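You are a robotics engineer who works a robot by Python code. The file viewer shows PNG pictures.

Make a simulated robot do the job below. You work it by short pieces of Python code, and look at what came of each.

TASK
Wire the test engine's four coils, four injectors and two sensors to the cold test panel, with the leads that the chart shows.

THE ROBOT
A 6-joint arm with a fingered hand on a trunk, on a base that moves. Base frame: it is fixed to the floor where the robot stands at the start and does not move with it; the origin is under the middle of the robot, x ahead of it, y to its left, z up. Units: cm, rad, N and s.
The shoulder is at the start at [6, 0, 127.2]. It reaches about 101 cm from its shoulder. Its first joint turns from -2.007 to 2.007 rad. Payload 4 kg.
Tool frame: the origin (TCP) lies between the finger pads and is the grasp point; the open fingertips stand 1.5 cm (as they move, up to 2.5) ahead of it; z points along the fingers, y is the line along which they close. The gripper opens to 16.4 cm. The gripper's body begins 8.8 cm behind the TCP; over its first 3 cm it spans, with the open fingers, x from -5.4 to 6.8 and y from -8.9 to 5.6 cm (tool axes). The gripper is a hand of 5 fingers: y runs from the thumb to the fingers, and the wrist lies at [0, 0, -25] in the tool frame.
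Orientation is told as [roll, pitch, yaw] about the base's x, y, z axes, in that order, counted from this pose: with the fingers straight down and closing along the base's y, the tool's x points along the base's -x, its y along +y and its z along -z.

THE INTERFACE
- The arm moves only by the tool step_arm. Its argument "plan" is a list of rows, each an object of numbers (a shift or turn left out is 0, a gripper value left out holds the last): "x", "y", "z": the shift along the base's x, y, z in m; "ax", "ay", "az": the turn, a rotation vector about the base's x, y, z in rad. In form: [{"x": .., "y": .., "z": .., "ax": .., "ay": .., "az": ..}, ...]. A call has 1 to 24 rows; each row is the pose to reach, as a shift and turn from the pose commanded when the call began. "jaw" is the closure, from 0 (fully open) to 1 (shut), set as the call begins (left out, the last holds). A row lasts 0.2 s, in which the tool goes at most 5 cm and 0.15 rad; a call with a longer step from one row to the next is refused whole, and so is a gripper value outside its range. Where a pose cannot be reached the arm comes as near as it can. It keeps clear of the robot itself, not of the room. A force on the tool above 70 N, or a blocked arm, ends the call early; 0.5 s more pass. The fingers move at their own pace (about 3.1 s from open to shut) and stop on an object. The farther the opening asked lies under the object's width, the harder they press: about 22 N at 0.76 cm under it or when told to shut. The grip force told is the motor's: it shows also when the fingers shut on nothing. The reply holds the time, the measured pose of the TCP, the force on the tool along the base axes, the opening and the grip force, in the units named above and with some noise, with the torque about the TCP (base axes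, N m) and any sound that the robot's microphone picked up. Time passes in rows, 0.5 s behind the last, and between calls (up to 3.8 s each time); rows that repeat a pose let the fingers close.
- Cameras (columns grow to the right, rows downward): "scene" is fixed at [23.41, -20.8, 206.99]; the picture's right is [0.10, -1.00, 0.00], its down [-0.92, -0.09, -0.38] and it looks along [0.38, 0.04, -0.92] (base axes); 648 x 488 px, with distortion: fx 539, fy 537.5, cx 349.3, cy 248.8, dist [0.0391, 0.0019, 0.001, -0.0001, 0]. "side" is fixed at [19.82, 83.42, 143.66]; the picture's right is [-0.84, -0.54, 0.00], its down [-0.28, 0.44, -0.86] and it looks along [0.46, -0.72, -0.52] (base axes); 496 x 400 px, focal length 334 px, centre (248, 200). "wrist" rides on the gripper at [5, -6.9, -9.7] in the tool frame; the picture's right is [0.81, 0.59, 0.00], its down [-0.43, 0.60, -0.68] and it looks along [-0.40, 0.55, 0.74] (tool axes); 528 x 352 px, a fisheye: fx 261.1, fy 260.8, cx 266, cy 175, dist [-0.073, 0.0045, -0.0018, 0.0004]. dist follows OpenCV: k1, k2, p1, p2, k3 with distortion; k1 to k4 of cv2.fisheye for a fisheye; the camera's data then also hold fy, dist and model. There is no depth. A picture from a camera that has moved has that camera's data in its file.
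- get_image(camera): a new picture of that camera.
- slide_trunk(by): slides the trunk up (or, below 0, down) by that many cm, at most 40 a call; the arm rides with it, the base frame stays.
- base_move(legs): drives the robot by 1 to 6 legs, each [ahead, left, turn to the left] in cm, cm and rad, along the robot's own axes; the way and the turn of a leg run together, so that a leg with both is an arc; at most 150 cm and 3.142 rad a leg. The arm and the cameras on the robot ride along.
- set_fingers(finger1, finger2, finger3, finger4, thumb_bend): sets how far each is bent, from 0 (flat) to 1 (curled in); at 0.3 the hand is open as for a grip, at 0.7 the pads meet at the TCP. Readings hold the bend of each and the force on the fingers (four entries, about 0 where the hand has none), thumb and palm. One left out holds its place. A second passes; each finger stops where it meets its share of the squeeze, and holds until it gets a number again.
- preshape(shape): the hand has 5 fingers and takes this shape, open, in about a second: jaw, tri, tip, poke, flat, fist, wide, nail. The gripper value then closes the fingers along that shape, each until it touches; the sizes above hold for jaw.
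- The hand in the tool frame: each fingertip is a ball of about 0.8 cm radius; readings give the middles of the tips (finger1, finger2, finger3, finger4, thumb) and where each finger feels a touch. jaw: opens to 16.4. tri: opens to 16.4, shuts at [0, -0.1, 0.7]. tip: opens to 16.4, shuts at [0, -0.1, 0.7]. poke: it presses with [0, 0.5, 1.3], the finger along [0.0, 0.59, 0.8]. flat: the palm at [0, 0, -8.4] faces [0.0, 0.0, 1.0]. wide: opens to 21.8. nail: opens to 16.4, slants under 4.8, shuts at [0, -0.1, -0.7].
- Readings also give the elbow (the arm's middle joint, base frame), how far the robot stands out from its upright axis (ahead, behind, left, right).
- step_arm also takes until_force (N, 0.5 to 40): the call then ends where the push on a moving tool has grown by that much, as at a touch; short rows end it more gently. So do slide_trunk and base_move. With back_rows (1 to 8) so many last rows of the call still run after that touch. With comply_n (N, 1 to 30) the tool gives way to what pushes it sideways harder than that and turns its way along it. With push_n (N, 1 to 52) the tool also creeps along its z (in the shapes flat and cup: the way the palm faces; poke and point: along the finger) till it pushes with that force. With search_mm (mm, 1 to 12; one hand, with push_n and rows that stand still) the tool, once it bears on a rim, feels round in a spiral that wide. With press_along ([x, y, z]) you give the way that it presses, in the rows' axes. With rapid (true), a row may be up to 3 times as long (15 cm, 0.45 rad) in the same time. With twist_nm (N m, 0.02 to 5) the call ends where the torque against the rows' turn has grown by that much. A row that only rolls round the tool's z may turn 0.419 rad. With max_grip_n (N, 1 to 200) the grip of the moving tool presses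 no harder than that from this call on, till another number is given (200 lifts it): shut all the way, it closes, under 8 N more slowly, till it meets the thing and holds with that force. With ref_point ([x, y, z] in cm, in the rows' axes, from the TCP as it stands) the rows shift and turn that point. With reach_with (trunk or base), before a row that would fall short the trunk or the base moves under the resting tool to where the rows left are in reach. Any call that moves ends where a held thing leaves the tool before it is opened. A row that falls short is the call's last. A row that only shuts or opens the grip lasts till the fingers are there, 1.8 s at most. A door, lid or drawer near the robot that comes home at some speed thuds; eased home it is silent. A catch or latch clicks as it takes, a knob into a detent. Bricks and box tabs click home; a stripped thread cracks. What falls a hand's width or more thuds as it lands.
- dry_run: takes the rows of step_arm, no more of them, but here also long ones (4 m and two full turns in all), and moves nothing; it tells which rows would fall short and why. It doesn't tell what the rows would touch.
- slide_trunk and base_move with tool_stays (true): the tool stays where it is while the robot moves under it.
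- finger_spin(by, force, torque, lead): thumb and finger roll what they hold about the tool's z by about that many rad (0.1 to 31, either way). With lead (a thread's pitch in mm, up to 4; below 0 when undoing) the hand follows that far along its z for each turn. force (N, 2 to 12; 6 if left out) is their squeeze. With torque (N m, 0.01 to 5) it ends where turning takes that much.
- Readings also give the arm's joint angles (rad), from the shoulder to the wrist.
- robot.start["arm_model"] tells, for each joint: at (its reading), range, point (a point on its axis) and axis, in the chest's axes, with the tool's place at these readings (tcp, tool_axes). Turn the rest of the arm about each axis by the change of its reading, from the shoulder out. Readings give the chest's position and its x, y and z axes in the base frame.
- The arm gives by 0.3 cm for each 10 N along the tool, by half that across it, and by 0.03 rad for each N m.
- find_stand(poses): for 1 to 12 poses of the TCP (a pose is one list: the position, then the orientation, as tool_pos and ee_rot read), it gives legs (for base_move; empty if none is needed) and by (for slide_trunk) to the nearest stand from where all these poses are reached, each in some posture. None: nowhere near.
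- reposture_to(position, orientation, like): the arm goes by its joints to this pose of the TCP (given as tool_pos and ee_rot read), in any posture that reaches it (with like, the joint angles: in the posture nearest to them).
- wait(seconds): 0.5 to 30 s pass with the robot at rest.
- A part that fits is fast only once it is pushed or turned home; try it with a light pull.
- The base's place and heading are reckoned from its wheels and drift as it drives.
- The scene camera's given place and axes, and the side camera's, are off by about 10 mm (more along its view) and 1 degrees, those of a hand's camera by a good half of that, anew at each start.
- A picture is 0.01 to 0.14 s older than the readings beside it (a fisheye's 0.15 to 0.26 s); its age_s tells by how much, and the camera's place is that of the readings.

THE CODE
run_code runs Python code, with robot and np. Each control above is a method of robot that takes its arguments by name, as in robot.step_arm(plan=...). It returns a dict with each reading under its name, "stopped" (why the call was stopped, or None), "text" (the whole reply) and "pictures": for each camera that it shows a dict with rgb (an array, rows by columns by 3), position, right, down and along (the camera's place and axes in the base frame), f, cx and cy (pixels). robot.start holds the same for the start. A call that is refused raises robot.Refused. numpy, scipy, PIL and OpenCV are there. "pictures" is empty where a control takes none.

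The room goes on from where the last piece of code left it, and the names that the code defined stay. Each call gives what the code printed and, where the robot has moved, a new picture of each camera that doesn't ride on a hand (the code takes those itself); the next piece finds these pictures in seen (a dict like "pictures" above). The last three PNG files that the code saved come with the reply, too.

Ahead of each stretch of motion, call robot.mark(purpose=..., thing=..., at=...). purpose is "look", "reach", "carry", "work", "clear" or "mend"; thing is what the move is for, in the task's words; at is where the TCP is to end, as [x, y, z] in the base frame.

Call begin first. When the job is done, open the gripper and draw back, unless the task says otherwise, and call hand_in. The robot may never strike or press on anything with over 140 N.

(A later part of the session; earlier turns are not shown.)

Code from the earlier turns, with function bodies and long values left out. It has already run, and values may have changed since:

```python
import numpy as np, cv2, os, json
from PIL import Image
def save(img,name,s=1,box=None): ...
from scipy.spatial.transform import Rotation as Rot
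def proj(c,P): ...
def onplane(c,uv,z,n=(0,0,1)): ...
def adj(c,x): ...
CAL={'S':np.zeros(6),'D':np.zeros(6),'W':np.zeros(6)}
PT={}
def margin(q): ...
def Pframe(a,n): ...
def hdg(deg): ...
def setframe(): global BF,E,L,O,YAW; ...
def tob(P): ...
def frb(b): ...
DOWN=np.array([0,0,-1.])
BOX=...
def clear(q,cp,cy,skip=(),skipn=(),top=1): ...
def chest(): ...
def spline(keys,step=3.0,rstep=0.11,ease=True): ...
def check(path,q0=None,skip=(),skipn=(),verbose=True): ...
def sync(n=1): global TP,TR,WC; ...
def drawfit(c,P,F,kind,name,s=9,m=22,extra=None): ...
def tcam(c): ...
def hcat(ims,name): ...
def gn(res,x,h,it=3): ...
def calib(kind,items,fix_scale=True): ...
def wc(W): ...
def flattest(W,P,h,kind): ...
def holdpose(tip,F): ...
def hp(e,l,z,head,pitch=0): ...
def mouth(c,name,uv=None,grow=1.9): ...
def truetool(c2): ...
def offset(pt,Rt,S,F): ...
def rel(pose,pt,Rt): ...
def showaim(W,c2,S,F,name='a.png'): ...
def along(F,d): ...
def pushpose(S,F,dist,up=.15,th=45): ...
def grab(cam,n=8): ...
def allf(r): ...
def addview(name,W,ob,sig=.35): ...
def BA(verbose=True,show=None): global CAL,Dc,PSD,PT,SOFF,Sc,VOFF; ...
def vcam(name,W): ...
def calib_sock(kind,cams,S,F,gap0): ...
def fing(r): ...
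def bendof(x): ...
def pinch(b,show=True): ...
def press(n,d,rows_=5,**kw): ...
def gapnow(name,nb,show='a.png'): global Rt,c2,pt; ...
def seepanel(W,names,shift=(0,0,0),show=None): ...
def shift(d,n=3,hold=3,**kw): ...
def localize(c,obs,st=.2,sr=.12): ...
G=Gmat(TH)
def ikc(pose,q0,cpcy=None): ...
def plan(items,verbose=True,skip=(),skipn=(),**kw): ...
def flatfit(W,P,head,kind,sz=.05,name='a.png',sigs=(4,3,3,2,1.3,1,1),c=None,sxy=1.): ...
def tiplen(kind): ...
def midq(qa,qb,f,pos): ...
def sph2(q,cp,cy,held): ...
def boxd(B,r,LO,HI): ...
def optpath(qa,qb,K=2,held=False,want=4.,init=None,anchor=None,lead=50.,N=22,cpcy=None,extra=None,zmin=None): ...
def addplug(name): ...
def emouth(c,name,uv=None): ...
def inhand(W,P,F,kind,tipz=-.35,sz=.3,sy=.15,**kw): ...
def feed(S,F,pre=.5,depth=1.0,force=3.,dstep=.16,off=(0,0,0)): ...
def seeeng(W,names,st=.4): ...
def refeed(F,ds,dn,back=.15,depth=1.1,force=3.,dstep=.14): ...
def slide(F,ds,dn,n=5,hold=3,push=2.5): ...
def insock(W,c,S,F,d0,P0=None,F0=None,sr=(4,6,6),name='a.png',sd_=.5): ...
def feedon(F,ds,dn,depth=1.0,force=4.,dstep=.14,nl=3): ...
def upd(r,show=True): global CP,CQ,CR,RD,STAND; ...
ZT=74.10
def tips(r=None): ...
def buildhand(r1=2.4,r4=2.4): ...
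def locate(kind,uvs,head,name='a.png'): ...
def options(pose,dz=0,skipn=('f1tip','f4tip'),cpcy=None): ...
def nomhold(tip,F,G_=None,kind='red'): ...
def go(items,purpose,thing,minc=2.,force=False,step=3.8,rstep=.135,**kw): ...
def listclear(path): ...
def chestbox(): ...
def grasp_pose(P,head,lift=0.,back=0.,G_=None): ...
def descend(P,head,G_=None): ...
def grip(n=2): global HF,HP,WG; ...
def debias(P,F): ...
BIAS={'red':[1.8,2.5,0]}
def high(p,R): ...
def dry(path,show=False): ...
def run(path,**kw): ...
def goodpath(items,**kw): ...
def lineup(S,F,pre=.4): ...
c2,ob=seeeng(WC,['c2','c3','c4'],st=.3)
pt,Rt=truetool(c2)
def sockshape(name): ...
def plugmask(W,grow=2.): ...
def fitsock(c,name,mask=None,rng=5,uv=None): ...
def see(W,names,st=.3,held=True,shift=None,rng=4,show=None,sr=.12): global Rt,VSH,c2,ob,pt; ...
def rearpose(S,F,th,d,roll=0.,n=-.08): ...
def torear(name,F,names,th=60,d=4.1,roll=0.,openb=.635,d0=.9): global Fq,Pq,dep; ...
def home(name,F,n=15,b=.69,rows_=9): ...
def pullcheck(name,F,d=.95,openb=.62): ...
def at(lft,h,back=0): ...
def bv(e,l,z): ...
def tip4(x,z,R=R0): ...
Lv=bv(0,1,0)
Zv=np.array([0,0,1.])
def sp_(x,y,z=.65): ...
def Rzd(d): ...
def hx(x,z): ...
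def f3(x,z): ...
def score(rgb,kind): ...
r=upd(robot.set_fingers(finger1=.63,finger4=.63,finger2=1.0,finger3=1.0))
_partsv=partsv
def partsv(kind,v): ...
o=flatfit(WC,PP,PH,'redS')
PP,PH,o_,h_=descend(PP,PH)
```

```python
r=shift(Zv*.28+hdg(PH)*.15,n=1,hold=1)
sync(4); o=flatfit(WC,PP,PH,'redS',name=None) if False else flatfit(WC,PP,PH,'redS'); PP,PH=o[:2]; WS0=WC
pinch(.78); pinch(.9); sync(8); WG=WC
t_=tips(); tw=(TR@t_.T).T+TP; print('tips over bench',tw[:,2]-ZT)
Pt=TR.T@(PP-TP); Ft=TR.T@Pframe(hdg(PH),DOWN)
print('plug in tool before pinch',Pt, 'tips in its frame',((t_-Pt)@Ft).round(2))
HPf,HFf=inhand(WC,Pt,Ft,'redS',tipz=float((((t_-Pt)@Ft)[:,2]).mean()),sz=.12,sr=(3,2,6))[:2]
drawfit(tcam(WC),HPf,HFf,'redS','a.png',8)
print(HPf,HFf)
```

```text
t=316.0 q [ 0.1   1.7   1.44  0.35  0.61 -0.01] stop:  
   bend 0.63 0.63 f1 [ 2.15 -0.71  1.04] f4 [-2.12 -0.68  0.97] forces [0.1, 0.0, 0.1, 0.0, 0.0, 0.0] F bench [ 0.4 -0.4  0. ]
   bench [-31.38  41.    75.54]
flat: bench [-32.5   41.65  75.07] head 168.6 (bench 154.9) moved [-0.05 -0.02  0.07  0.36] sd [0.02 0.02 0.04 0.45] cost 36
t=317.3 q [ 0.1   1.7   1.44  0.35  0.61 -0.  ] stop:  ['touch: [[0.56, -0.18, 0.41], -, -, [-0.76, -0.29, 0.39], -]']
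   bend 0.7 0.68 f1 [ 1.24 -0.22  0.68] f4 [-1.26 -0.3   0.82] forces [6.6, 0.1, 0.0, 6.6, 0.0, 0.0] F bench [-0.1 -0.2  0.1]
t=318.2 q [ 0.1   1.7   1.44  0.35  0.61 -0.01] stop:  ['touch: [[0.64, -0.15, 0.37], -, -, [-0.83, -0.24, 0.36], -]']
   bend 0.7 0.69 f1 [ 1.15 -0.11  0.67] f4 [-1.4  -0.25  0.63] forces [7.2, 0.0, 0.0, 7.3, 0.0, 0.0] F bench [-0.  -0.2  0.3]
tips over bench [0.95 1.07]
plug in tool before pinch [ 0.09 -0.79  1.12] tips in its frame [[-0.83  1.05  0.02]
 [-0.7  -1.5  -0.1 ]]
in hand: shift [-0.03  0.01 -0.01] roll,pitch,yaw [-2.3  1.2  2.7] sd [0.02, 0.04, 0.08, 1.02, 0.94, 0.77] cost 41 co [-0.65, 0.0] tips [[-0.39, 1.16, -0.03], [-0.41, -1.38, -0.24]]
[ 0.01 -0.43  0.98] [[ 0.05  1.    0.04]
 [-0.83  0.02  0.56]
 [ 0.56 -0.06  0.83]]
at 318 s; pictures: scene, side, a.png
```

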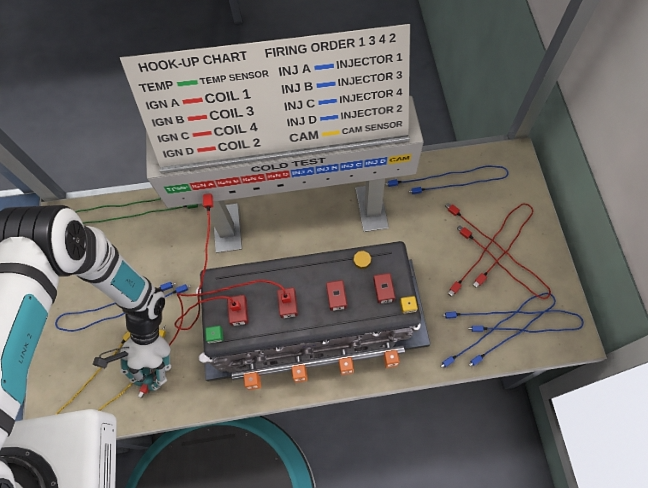

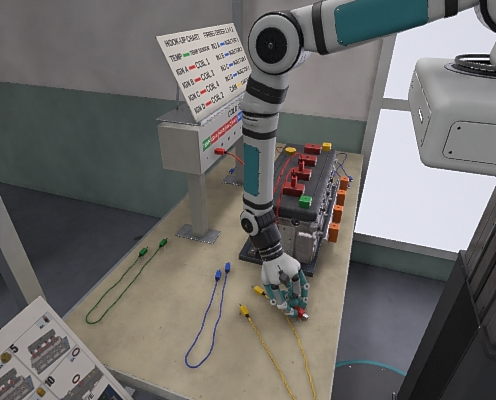

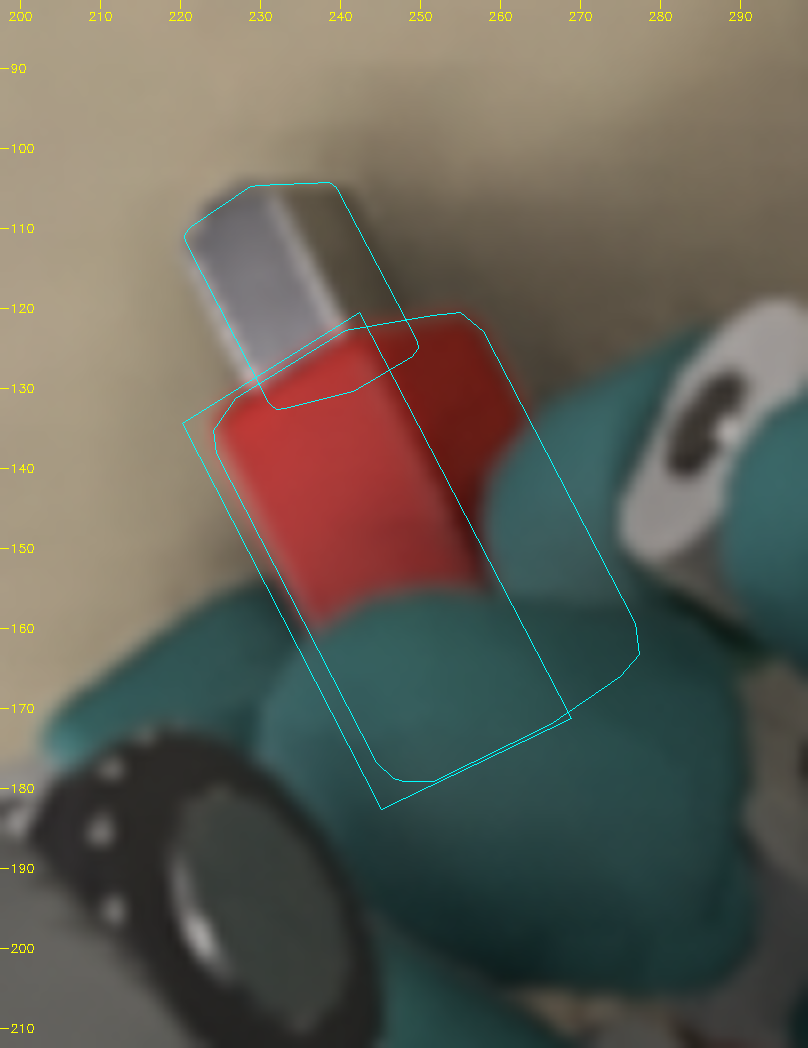

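```python
Fw=TR@HFf; hh=np.degrees(np.arctan2(Fw[1,0],Fw[0,0])); Ftrue=TR.T@Pframe(hdg(hh),DOWN)
b=np.degrees(Rot.from_matrix(HFf.T@Ftrue).as_rotvec()); print('fit->true',b)
BIAS['redS']=[1.0,1.0,0]; t1=debias(HPf,HFf); print('test +1,+1',np.degrees(Rot.from_matrix(HFf.T@t1[1]).as_rotvec()))
sg=np.sign(np.degrees(Rot.from_matrix(HFf.T@t1[1]).as_rotvec()))
BIAS['redS']=[float(b[0]*sg[0]*.8),float(b[1]*sg[1]*.8),0]
HP,HF=debias(HPf,HFf)
BOX['loop2']=([-23,14,93],[-18,26,101]); BOX['loop1']=([-23,22,80],[-10,29,96]); BOX['CIGNA']=([-9,17.5,96],[-6,19,103.5])
S=PT['IGND']; FR=Pframe(E,-Lv)
goal=holdpose(S-E*1.8,FR)
cp,cy=chest(); cp2=cp+Zv*(-35)
qg=ikc(goal,np.array([.36,.5,2.18,.65,-1.2,1.3]),(cp2,cy)); print(qg)
Rm=Rzd(-20)@TR
pm=frb(np.array([-27,41,108.]))
qa=ikc((pm,Rm),CQ); qa2=ikc((pm,Rm),np.array([.1,.4,2.2,.3,.8,0]),(cp2,cy)); print(qa,qa2)
print(clear(np.array(qg),cp2,cy,top=5))
```

```text
fit->true [ 2.26 -1.05 -0.02]
test +1,+1 [ 1.  1. -0.]
[ 0.38  0.44  2.24  0.64 -1.16  1.27]
   !! ik 7.782246148243152e-08 [ 0.2  -0.01  2.11  0.33  1.56  0.51]
[0.2  0.79 2.13 0.47 0.8  0.17] [ 0.2  -0.01  2.11  0.33  1.56  0.51]
[(-0.2, 'loop2', 'wrist'), (1.6, 'CIGNA', 'palm'), (2.3, 'PIGNA', 'lobe'), (2.7, 'Pc1', 'hous'), (3.1, 'panel', 'cam')]
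at 318 s; pictures: none, as the robot has not moved
```

```python
Fm=Rot.from_rotvec(E*np.radians(28)).as_matrix()@FR
print('hand dir',(Fm@HF.T)[:,2])
mid_=holdpose(frb(np.array([-10,7,112.5])),Fm)
qm=ikc(mid_,np.array([.36,1.3,1.7,.65,-1.0,1.3])); qm2=ikc(mid_,np.array(qg),(cp2,cy)); print(qm,qm2)
q1=ikc((TP+Zv*8+bv(1,0,0),TR),CQ)
q2=ikc((frb(np.array([-27,40,100.])),Rzd(-15)@TR),q1)
K_=optpath(np.array(q2),np.array(qm),K=2,held=True,want=6)
path=goodpath([q1,q2]+K_+[qm])
listclear(path)
```

```text
hand dir [ 0.72 -0.56 -0.42]
[ 0.44  0.91  2.29  0.45 -1.19  1.86] [ 0.43 -0.16  2.42  1.13 -0.46  0.95]
   opt cost 7.1, 3 s
rows 32 margin 0.22 dq 0.20 q end [ 0.44  0.91  2.29  0.45 -1.19  1.86] min clear [(0.2, 'loop1', 'wrist', 0), (2.7, 'loop1', 'wrist', 1)] end (9.3, 'Pc2', 'f3pip', 31)
   way [[-31, 41, 78], [-29, 41, 89], [-27, 40, 100], [-25, 40, 101], [-21, 38, 101], [-17, 36, 102], [-15, 33, 104], [-14, 30, 106], [-14, 26, 108], [-14, 17, 111], [-14, 8, 113]] min|j6| 0.031
0 [-31.  41.  78.] [0.1  1.65 1.5  0.35 0.61 0.  ] [(0.2, 'loop1', 'wrist'), (2.4, 'table', 'f1tip')]
2 [-30.  41.  85.] [0.1  1.43 1.7  0.35 0.61 0.01] [(4.0, 'loop2', 'wrist'), (4.4, 'loop1', 'hous')]
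4 [-28.  40.  93.] [0.15 1.23 1.85 0.38 0.67 0.04] [(4.0, 'loop1', 'kn'), (6.1, 'loop2', 'lobe')]
6 [-27.  40. 100.] [0.2  1.02 2.   0.45 0.72 0.11] [(7.1, 'loop2', 'kn'), (7.3, 'loop1', 'f3pip')]
8 [-26.  40. 101.] [0.17 0.93 2.08 0.52 0.59 0.31] [(8.5, 'loop2', 'f3pp'), (8.7, 'loop1', 'f3pip')]
10 [-24.  40. 101.] [0.14 0.89 2.13 0.57 0.43 0.5 ] [(8.2, 'loop2', 'f3pip'), (8.6, 'loop1', 'f3pip')]
12 [-21.  38. 101.] [0.11 0.86 2.16 0.62 0.26 0.68] [(7.7, 'loop2', 'f3pip'), (8.5, 'loop1', 'f3pip')]
14 [-19.  37. 101.] [0.09 0.84 2.19 0.68 0.1  0.87] [(7.1, 'loop2', 'f2pip'), (8.6, 'loop1', 'f3pip')]
16 [-16.  35. 102.] [ 0.08  0.81  2.21  0.77 -0.04  1.  ] [(6.6, 'loop2', 'f2pip'), (7.3, 'loop1', 'f1tip')]
18 [-15.  33. 104.] [ 0.08  0.78  2.23  0.85 -0.14  1.16] [(6.7, 'loop2', 'f3pip'), (7.1, 'loop1', 'f1tip')]
20 [-14.  31. 105.] [ 0.08  0.76  2.25  0.97 -0.22  1.29] [(6.6, 'loop2', 'f3dip'), (7.4, 'loop1', 'f4tip')]
22 [-14.  29. 106.] [ 0.08  0.73  2.26  1.09 -0.3   1.42] [(6.1, 'loop2', 'f4tip'), (7.6, 'panel', 'cam')]
24 [-14.  26. 108.] [ 0.08  0.71  2.27  1.2  -0.42  1.55] [(6.2, 'loop2', 'f4tip'), (7.0, 'CIGNA', 'f1tip')]
26 [-14.  21. 111.] [ 0.09  0.71  2.28  1.2  -0.62  1.69] [(6.7, 'CIGNA', 'f4tip'), (7.8, 'PIGNA', 'f4tip')]
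28 [-14.  13. 112.] [ 0.22  0.79  2.28  0.92 -0.86  1.78] [(7.4, 'CIGNA', 'f4tip'), (8.0, 'PIGNA', 'f4tip')]
30 [-14.   8. 113.] [ 0.4   0.89  2.29  0.54 -1.13  1.85] [(9.3, 'CIGNA', 'f4pip'), (9.4, 'Pc1', 'f3pip')]
at 318 s; pictures: scene, side
```

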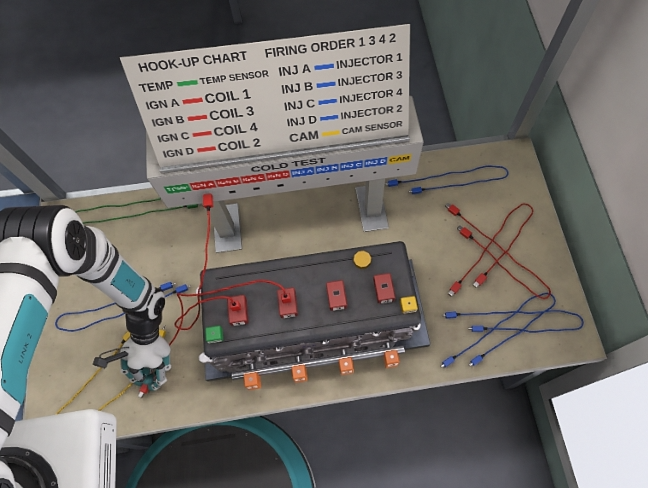

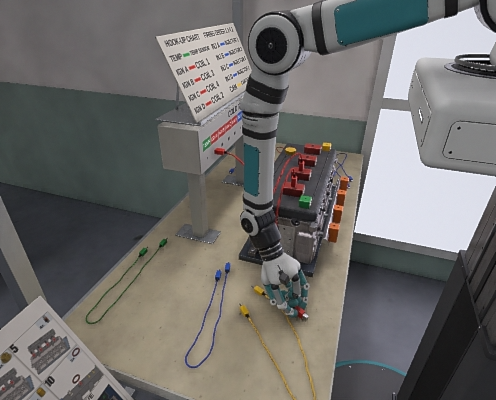

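```python
print(robot.start['arm_model']['range'])
Fm=Rot.from_rotvec(E*np.radians(24)).as_matrix()@FR
mid_=holdpose(frb(np.array([-6.5,3.5,110.])),Fm)
qm=np.array(ikc(mid_,np.array([.36,1.3,1.7,.65,-1.0,1.3]))); q=qm
for dz in (0,-9,-18,-27,-35):
    q=np.array(ikc(mid_,q,(cp+Zv*dz,cy))); print(dz,q,margin(q),clear(q,cp+Zv*dz,cy,top=2))
q2=ikc((frb(np.array([-26,40,101.])),Rzd(-18)@TR),q1)
K_=optpath(np.array(q2),np.array(qm),K=2,held=True,want=7)
path=goodpath([q1,q2]+K_+[qm])
```

```text
[[-1.95477, 1.95477], [-0.31416, 2.70526], [0.0, 0.0], [0.03491, 2.56563], [-2.86234, 2.86234], [-1.41372, 1.41372], [-3.00197, 3.00197]]
0 [ 0.46  1.04  2.1   0.45 -1.19  1.79] [1.49 1.35 0.46 2.41 0.22 1.22] [(8.0, 'panel', 'f1tip'), (8.2, 'CIGNA', 'f4pp')]
-9 [ 0.46  0.76  2.25  0.48 -1.08  1.72] [1.49 1.08 0.32 2.39 0.33 1.28] [(8.0, 'panel', 'f1tip'), (8.2, 'CIGNA', 'f4pp')]
-18 [ 0.46  0.49  2.34  0.54 -0.91  1.61] [1.49 0.8  0.23 2.33 0.5  1.39] [(8.0, 'panel', 'f1tip'), (8.2, 'CIGNA', 'f4pp')]
-27 [ 0.46  0.23  2.36  0.66 -0.72  1.43] [1.49 0.54 0.2  2.2  0.69 1.57] [(7.8, 'chest', 'fore'), (8.0, 'panel', 'f1tip')]
-35 [ 0.46  0.03  2.33  0.88 -0.55  1.17] [1.49 0.35 0.24 1.99 0.86 1.84] [(1.7, 'chest', 'fore'), (8.0, 'panel', 'f1tip')]
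   opt cost 6.5, 5 s
rows 29 margin 0.13 dq 0.12 q end [ 0.46  1.04  2.1   0.45 -1.19  1.79] min clear [(0.2, 'loop1', 'wrist', 0), (2.5, 'loop1', 'wrist', 1)] end (8.0, 'panel', 'f1tip', 28)
   way [[-31, 41, 78], [-29, 41, 88], [-26, 40, 99], [-25, 39, 104], [-22, 37, 105], [-19, 35, 107], [-15, 31, 108], [-14, 24, 110], [-14, 16, 112], [-10, 6, 111]] min|j6| 0.048
at 318 s; pictures: scene, side
```

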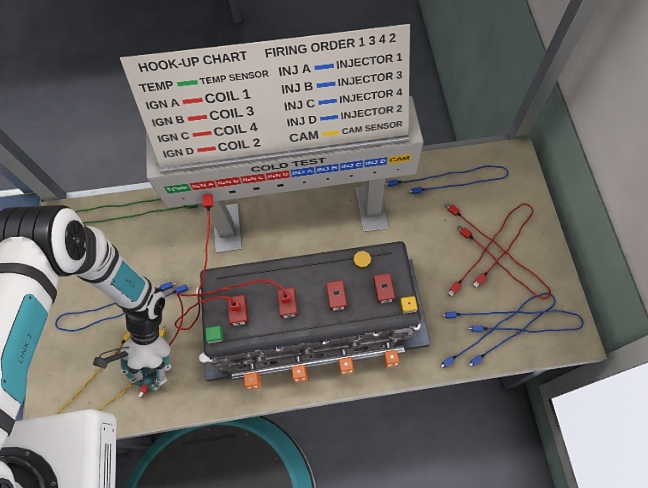

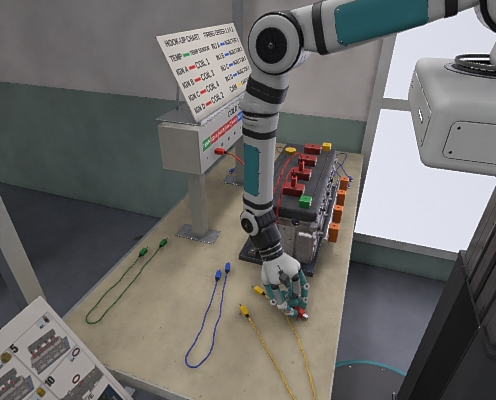

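```python
robot.mark(purpose='carry',thing='red lead from coil 2 to IGN D',at=holdpose(S+E*.8,FR)[0].round(1).tolist())
r=run(path); fing(r); sync(4); save(WC['rgb'],'w.png',2)
```

```text
t=321.7 q [0.14 0.67 2.29 0.5  0.15 0.89] stop:  ['touch: [[0.52, -0.04, 0.44], -, -, [-0.87, -0.18, 0.43], -]']
t=325.4 q [ 0.47  1.04  2.1   0.44 -1.19  1.78] stop:  ['touch: [[0.62, -0.12, 0.37], -, -, [-0.79, -0.18, 0.42], -]']
   err [ 0.35 -0.16 -0.14] [0.01 0.07 0.39] bench [ -9.76   3.72 110.11]
   bend 0.7 0.69 f1 [ 1.15 -0.11  0.67] f4 [-1.4  -0.25  0.63] forces [7.4, 0.1, 0.0, 7.4, 0.0, 0.0] F bench [-0.2 -0.   0.3]
at 325 s; pictures: scene, side, w.png
```

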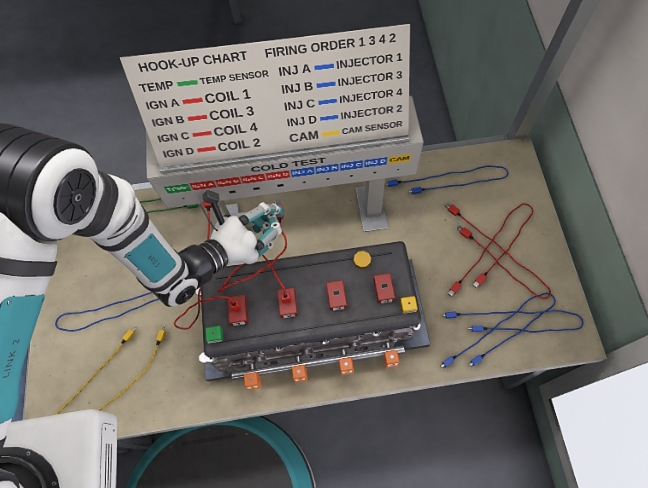

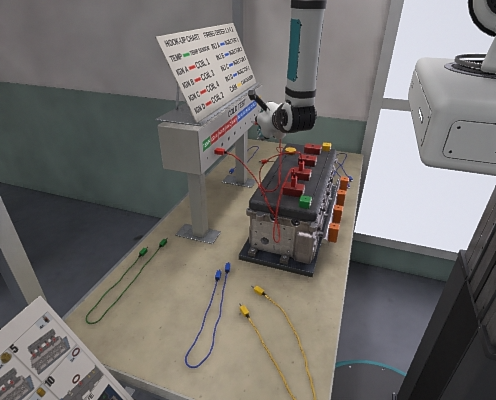

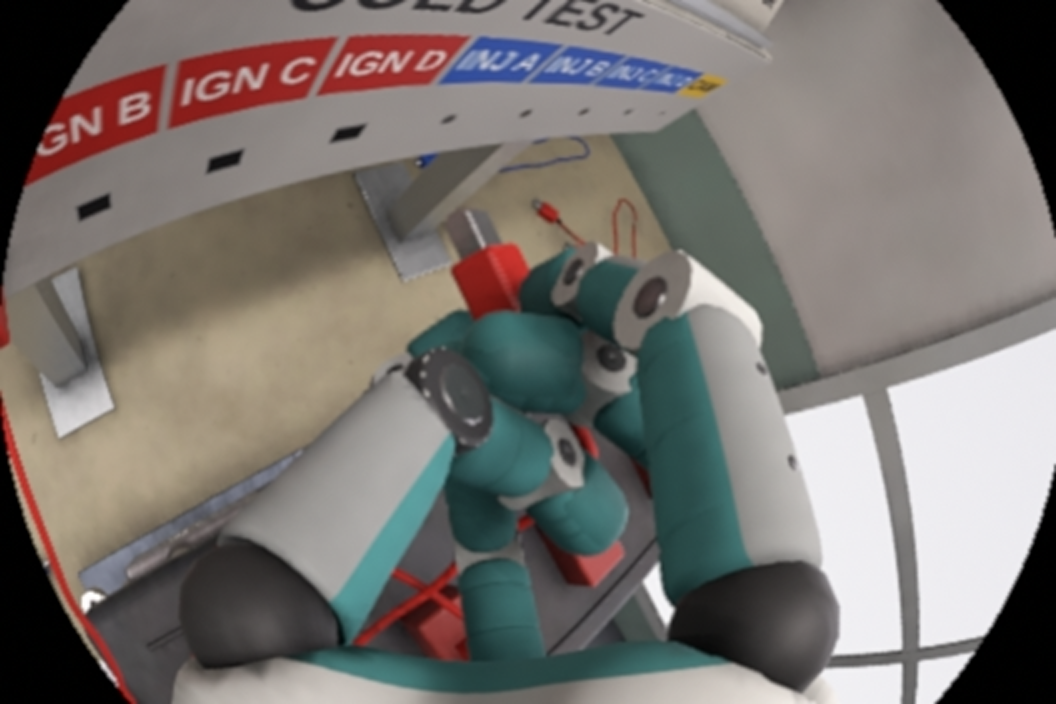

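```python
r=upd(robot.slide_trunk(by=-33,tool_stays=True)); fing(r); sync(8); print(r['text'][:900])
chestbox(); print(BOX['chest'], tob(TP))
see(WC,['IGNB','IGNC','IGND','INJA','INJB'],show='b.png')
HPf,HFf=inhand(WC,HPf,HFf,'redS',tipz=-.1,sz=.12,sr=(3,2,6))[:2]; HP,HF=debias(HPf,HFf)
```

```text
t=330.7 q [ 0.47  0.08  2.34  0.79 -0.59  1.26] stop:  ['touch: [[0.5, -0.14, 0.42], -, -, [-0.84, -0.2, 0.4], -]']
   bend 0.7 0.69 f1 [ 1.15 -0.11  0.67] f4 [-1.4  -0.25  0.63] forces [7.3, 0.0, 0.1, 7.4, 0.0, 0.1] F bench [ 0.2 -0.5 -0.4]
clock: 330.7
tool_pos: [70.34, -2.98, 110.11]
ee_rot: [-0.497, 1.141, 1.932]
wrist_force: [0.3, -0.4, -0.4]
ft_torque: [0.03, 0.02, 0.0]
grip_width: 3.96
grip_force: 6.8
shape: fingers
bend: [0.7, 0.86, 0.85, 0.69, 1.0]
finger forces: [7.3, 0.0, 0.1, 7.4, 0.0, 0.1]
fingertips: [[1.15, -0.11, 0.37], [0.44, -1.3, -2.45], [-0.51, -1.18, -2.45], [-1.4, -0.25, 0.33], [-0.03, 2.82, -4.14]]
touch: [[0.5, -0.14, 0.42], -, -, [-0.84, -0.2, 0.4], -]
joint angles: [0.469, 0.084, 0.0, 2.337, 0.789, -0.59, 1.26]
elbow: [23.15, 18.09, 147.29]
trunk travel left (down, up): [-65.0, 34.0]
robot x, y, heading: [10.53, 18.26, 0.238]
stands out: [54.6, 33.3, 30.8, 36.8]
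chest position: [10.77, 18.4, 112.44]
chest axes: [[0.9718, 0.2359, -0.0007], [-0.2359, 0.9718, -0.0003], [0.0006, 0.0005, 1.0]]
([np.float64(-82.69728989089688), np.float64(23.79613469677122), np.float64(92.44)], [np.float64(-49.69728989089688), np.float64(53.79613469677122), np.float64(100.44)]) [ -9.74   3.73 110.29]
view shift (bench) [-0.17  0.01 -0.1 ] rot [ 0.08  0.01 -0.05] sd [0.05 0.04 0.04] res {'IGNB': [-0.0, -0.2], 'IGNC': [0.0, 0.0], 'IGND': [-0.1, 0.1], 'INJA': [0.0, 0.1], 'INJB': [0.1, 0.1]}
   total view shift [ 0.    0.24 -0.23]
in hand: shift [-0.02 -0.04  0.2 ] roll,pitch,yaw [-2.7  0.2  3.1] sd [0.02, 0.04, 0.08, 0.84, 0.97, 0.78] cost 56 co [-1.27, 0.0] tips [[-0.38, 1.23, -0.21], [-0.43, -1.32, -0.45]]
at 331 s; pictures: scene, side, b.png
```

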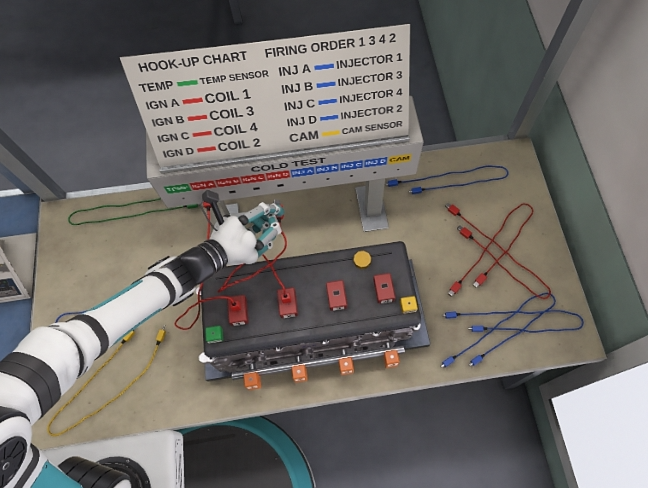

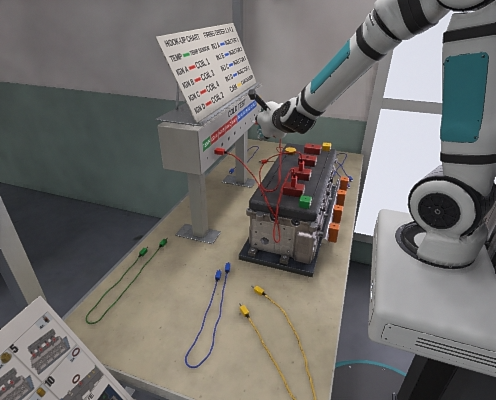

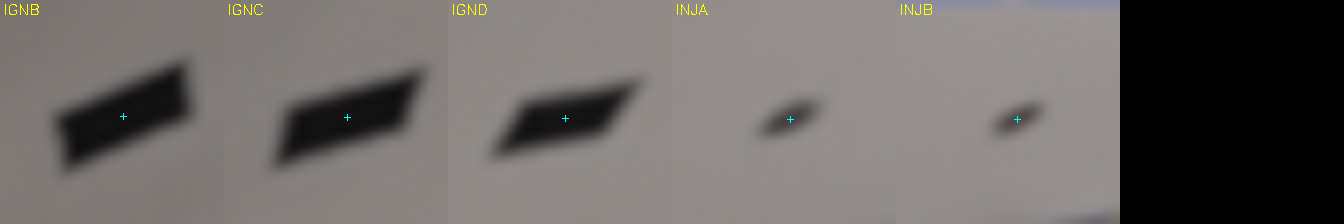

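```python
HP0=np.array([0.01,-0.43,0.98]); 
HPa,HFa=inhand(WG,HP0,G,'redS',tipz=-.12,sz=.03,sr=(3,2,6))[:2]
HPf,HFf=inhand(WC,HPa,HFa,'redS',tipz=-.12,sz=.03,sr=(3,2,6))[:2]; HP,HF=debias(HPf,HFf)
i1=drawfit(tcam(WG),HPa,HFa,'redS','a.png',6); i2=drawfit(tcam(WC),HPa,HFa,'redS','b.png',6)
hcat([np.array(Image.open('a.png').convert('RGB')),np.array(Image.open('b.png').convert('RGB'))],'c.png')
goal=rel(holdpose(S-E*1.6,FR),pt,Rt)
path=spline([(TP,TR),goal],step=2,rstep=.08); check(path); listclear(path)
```

```text
in hand: shift [-0.03  0.01 -0.02] roll,pitch,yaw [-2.3  1.1  2.7] sd [0.01, 0.02, 0.03, 0.99, 0.91, 0.75] cost 41 co [-0.66, 0.0] tips [[-0.38, 1.16, -0.02], [-0.41, -1.39, -0.23]]
in hand: shift [-0.06  0.05  0.  ] roll,pitch,yaw [-0.7  0.4  2.8] sd [0.01, 0.02, 0.03, 0.72, 0.9, 0.73] cost 58 co [-1.14, 0.0] tips [[-0.35, 1.12, -0.07], [-0.38, -1.43, -0.21]]
rows 7 margin 0.19 dq 0.11 q end [ 0.4   0.52  2.22  0.6  -1.22  1.3 ] min clear [(-0.5, 'loop2', 'wrist', 6), (0.5, 'loop2', 'wrist', 5)] end (-0.5, 'loop2', 'wrist', 6)
0 [ -9.   4. 110.] [ 0.46  0.13  2.33  0.75 -0.65  1.28] [(7.3, 'panel', 'f1tip'), (7.5, 'CIGNA', 'kn')]
2 [ -8.   3. 108.] [ 0.43  0.26  2.31  0.68 -0.87  1.31] [(5.3, 'CIGNA', 'kn'), (5.7, 'panel', 'f1tip')]
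4 [ -6.   3. 106.] [ 0.4   0.41  2.26  0.63 -1.08  1.31] [(2.9, 'loop2', 'wrist'), (3.5, 'CIGNA', 'palm')]
6 [ -5.   3. 105.] [ 0.4   0.52  2.22  0.6  -1.22  1.3 ] [(-0.5, 'loop2', 'wrist'), (1.8, 'CIGNA', 'palm')]
at 331 s; pictures: a.png, b.png, c.png
```

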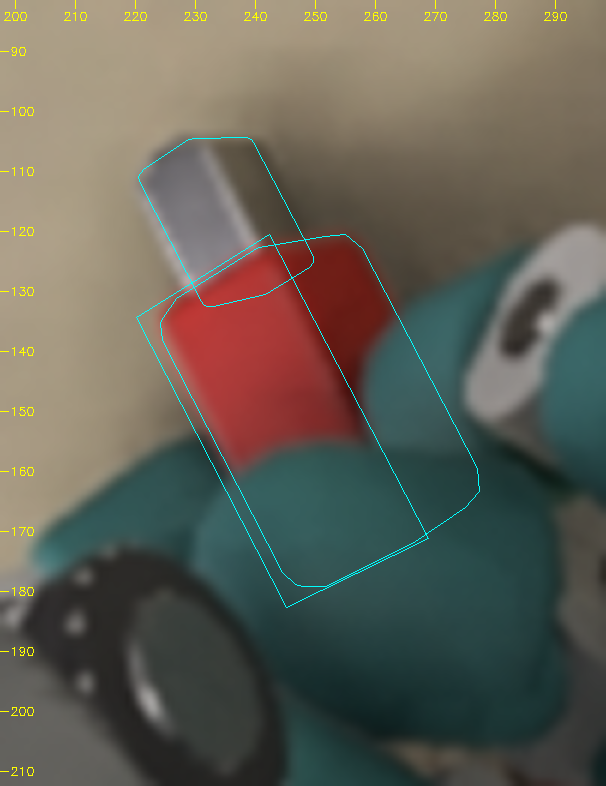

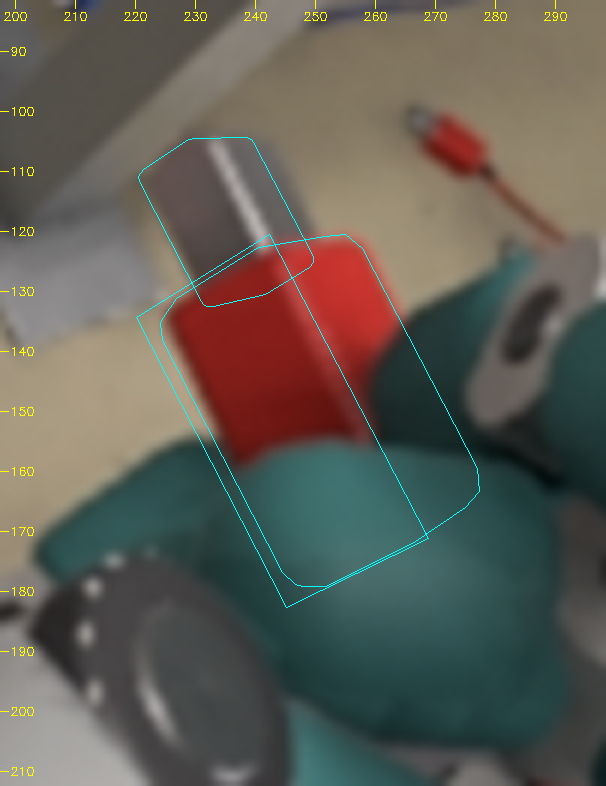

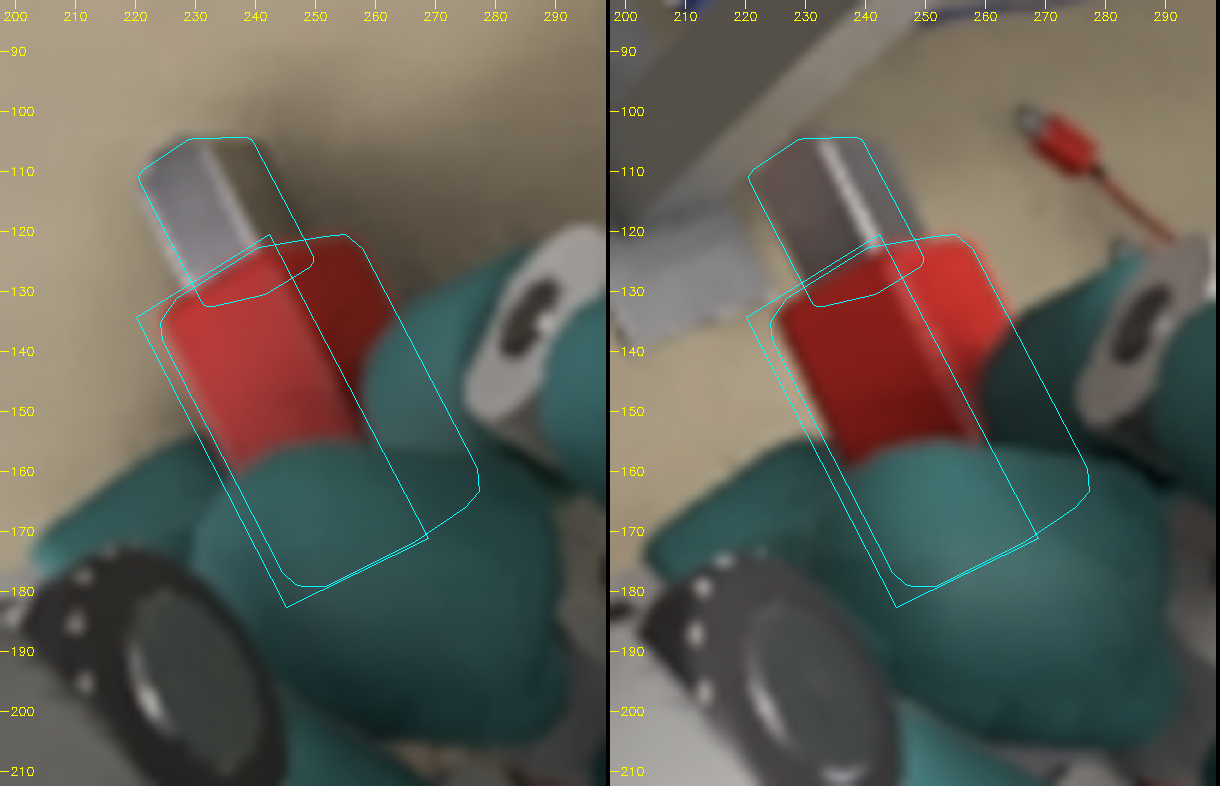

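```python
tipf=HPf+HFf[:,0]*2.65
HF=debias(HPa,HFa)[1]; HP=tipf-HF[:,0]*2.65
goal=rel(holdpose(S-E*1.5,FR),pt,Rt)
path=spline([(TP,TR),goal],step=2,rstep=.08)
r=run(path); fing(r); sync(8)
see(WC,['IGNC','IGND','INJA','INJB','INJC'],show='b.png')
offset(pt,Rt,S,FR); showaim(WC,c2,S,FR,'a.png'); save(WC['rgb'],'w.png',2)
```

```text
t=332.7 q [ 0.38  0.51  2.22  0.63 -1.2   1.3 ] stop:  ['touch: [[0.58, -0.09, 0.39], -, -, [-0.77, -0.18, 0.35], -]']
   err [-0.25  0.14 -0.31] [ 0.2  -0.33 -0.37] bench [ -5.23   3.08 104.92]
   bend 0.7 0.69 f1 [ 1.15 -0.11  0.67] f4 [-1.4  -0.25  0.63] forces [7.3, 0.0, 0.0, 7.3, 0.0, 0.0] F bench [-0.6  0.2  0.3]
view shift (bench) [ 0.09 -0.14  0.27] rot [ 0.06  0.02 -0.02] sd [0.04 0.04 0.06] res {'IGNC': [0.0, -0.1], 'IGND': [0.0, 0.1], 'INJA': [-0.0, -0.0], 'INJB': [0.1, -0.1], 'INJC': [-0.1, 0.2]}
   total view shift [0.09 0.11 0.04]
tip from socket (along,side,down) [-1.62 -0.02 -0.04] angles [ 0.1 -0.3  0.3]
at 333 s; pictures: scene, side, b.png, a.png, w.png
```

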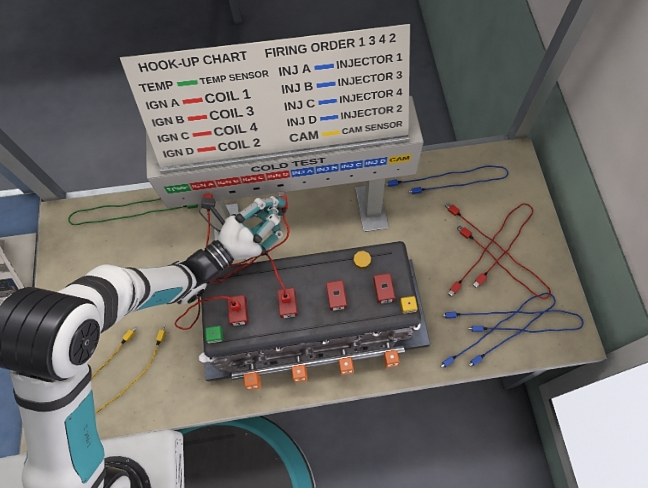

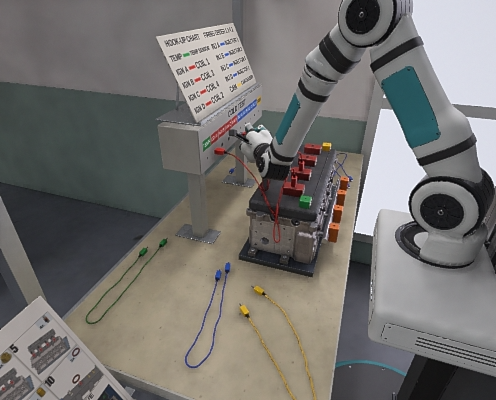

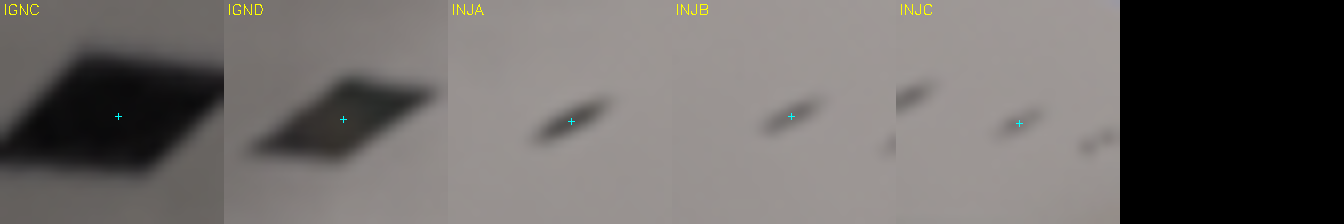

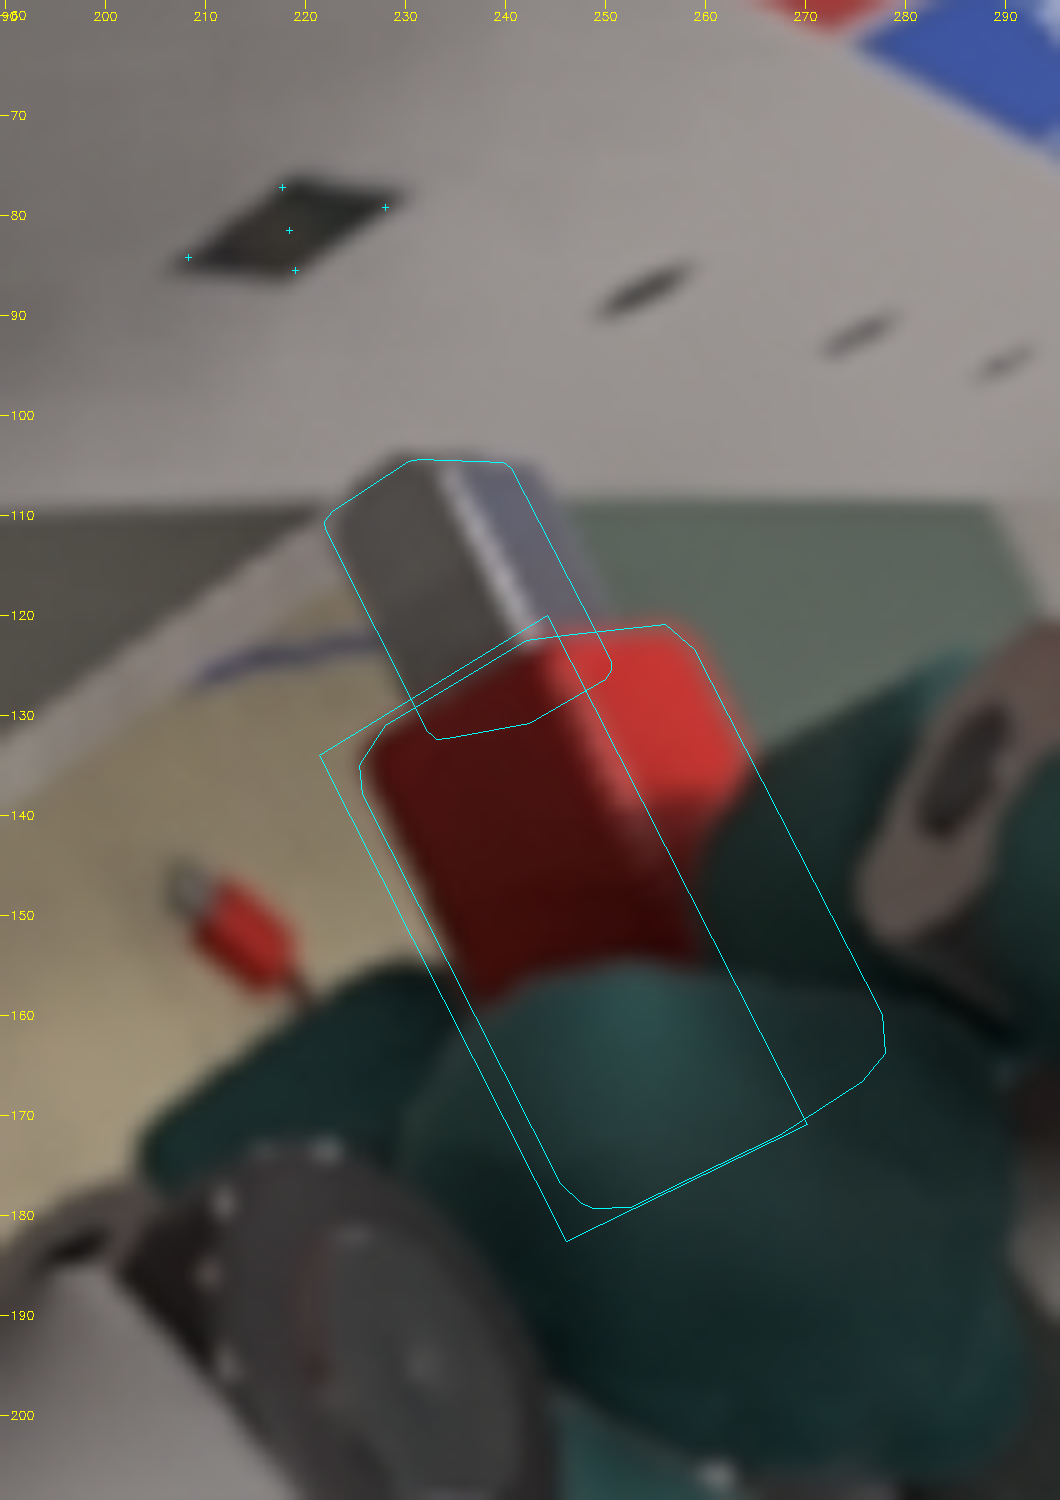

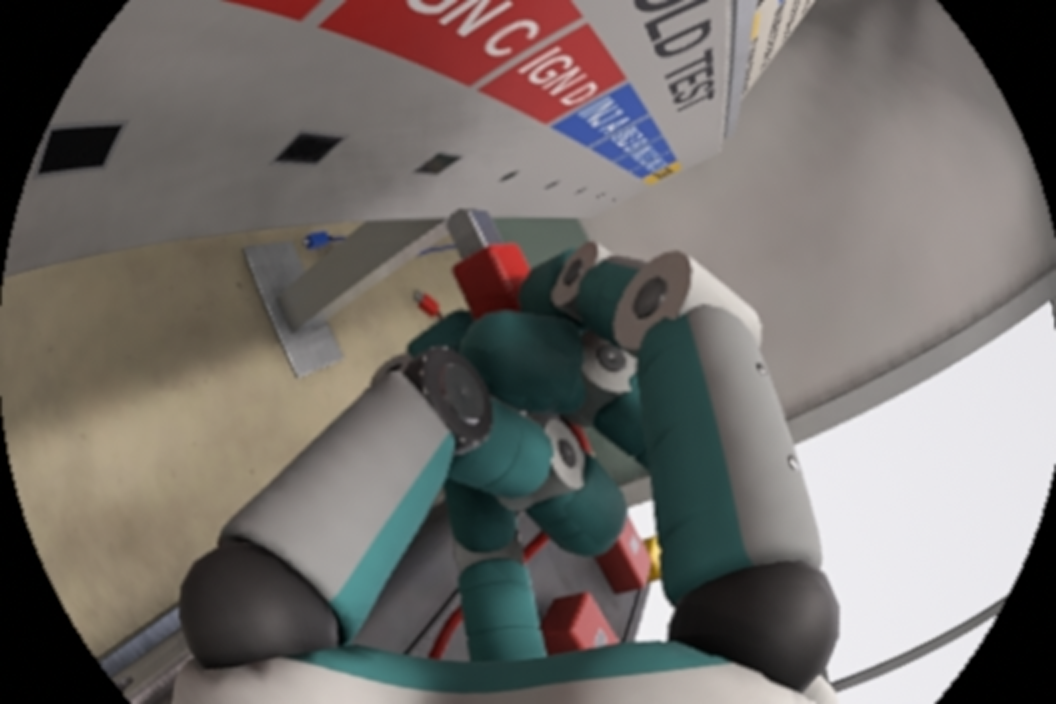

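```python
S_=grab('scene',24); Sc_=adj(S_,CAL['S'])
Pw=pt+Rt@HP; Fw=Rt@HF
pts=[proj(Sc_,PT[k])[0] for k in ('IGNC','IGND','INJA')]
drawfit(Sc_,Pw,Fw,'redS','a.png',16,m=16,extra=pts) 
print(pts)
```

```text
[array([255.99, 188.04]), array([279.93, 184.83]), array([303.72, 181.62])]
at 333 s; pictures: a.png
```

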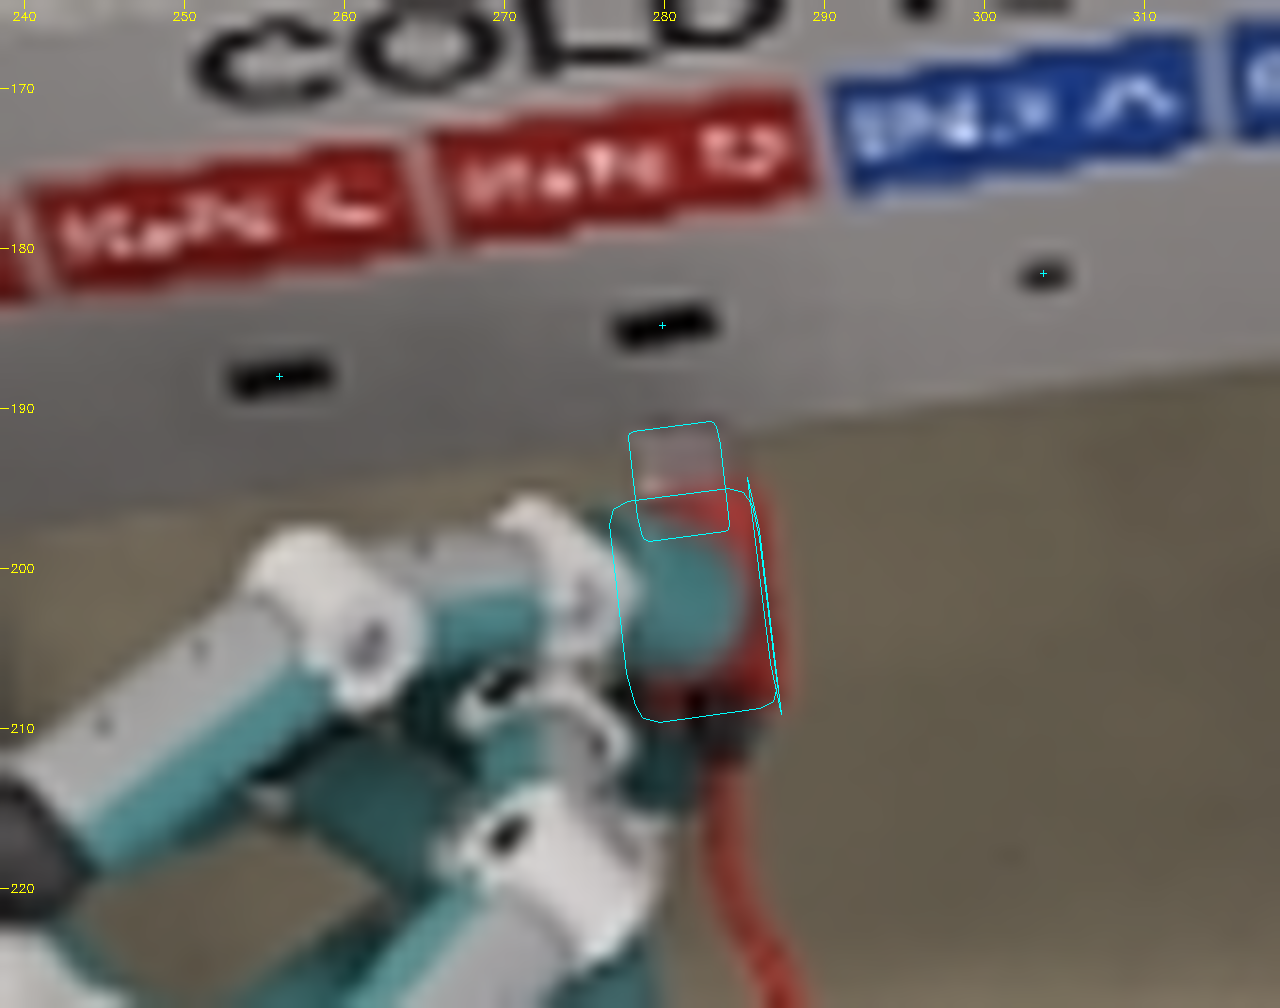

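```python
from scipy.ndimage import map_coordinates
im=Sc_['f32'] if 'f32' in Sc_ else Sc_['rgb'].astype(float)
def prof(P,ls):
    uv=proj(Sc_,np.array([P-Lv*x for x in ls]))
    return np.stack([map_coordinates(im[...,k],[uv[:,1],uv[:,0]],order=3) for k in range(3)],1)
ls=np.arange(-1.4,1.61,.1)
np.set_printoptions(linewidth=250)
print('x to the right',ls.round(1))
for nm,P in [('socket',S),('blade',Pw+E*2.1+Zv*.25),('body front',Pw+E*1.0+Zv*.4),('body mid',Pw+Zv*.0),('body rear',Pw-E*1.0),('relief',Pw-E*2.0),('cord',Pw-E*2.8)]:
    p=prof(P,ls); print(nm); print('  lum',p.mean(1).round().astype(int)); print('  r-g',(p[:,0]-p[:,1]).round().astype(int))
print(tob(Pw), tob(S), tob(Sc_['position']))
```

```text
x to the right [-1.4 -1.3 -1.2 -1.1 -1.  -0.9 -0.8 -0.7 -0.6 -0.5 -0.4 -0.3 -0.2 -0.1  0.   0.1  0.2  0.3  0.4  0.5  0.6  0.7  0.8  0.9  1.   1.1  1.2  1.3  1.4  1.5  1.6]
socket
  lum [102 103 103 103 107 109  98  74  44  21   8   5   6   6   5   3   2   1   2  12  35  68 102 122 124 120 120 121 120 119 120]
  r-g [4 3 3 3 3 3 3 3 2 2 2 2 2 2 2 2 2 2 2 2 2 3 3 4 4 4 4 4 4 4 4]
blade
  lum [ 98  97  96  95  94  95  95  92  90  97 108 113 112 110 109 110 110 109 108 106 100  94  89  87  88  90  91  90  89  89  90]
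  r-g [ 8  8  7  7  7  7  7  8  9 10 11 13 14 14 15 15 15 15 15 15 14 13 12 11  9  9  8  7  7  7  7]
body front
  lum [189 175 144 110  87  77  76  82  94 104 105  99  93  91  89  86  85  85  87  88  89  90  89  84  80  85  94  98  97  95  94]
  r-g [  1  -3  -7 -13 -19 -24 -28 -31 -31 -28 -23 -14  -3   9  22  34  47  60  72  83  92  98  97  90  78  61  43  29  19  13  10]
body mid
  lum [131 148 163 166 155 135 117 106 101 102 105 106 105 104 104 103 102 102 103 102  98  88  74  67  73  86  94  98  97  94  94]
  r-g [  1   0  -3  -6 -12 -18 -25 -31 -37 -42 -45 -48 -49 -50 -50 -50 -48 -43 -35 -21  -3  17  35  46  49  45  35  25  17  13  10]
body rear
  lum [102  80  59  43  33  33  43  56  64  67  67  68  71  74  74  70  67  64  62  62  63  64  66  71  79  90  98  98  94  92  92]
  r-g [ 1 -1 -3 -4 -3  0  4  8 12 14 13 11 10 10 13 18 26 36 47 58 69 76 79 76 67 53 38 25 16 11  9]
relief
  lum [104 142 159 135  95  62  43  41  46  47  43  37  30  28  31  33  34  38  45  55  65  75  84  91  92  91  90  89  89  89  89]
  r-g [ -1  -3  -6 -10 -13 -16 -18 -17 -16 -14 -11  -7  -3   0   4   5   5   4   2   2   3   5   8  10  11  11  10   9   8   8   8]
cord
  lum [120 110  92  72  57  51  51  52  50  49  50  52  52  52  58  68  79  88  92  92  91  90  89  89  90  90  90  90  90  90  90]
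  r-g [ -1  -4  -7 -11 -14 -17 -18 -19 -18 -14  -6   5  20  36  47  53  51  43  33  23  16  11   9   8   8   8   8   8   8   8   8]
[ -4.27   2.62 104.96] [ -0.     2.57 105.  ] [-59.29  -3.21 206.49]
at 333 s; pictures: none, as the robot has not moved
```

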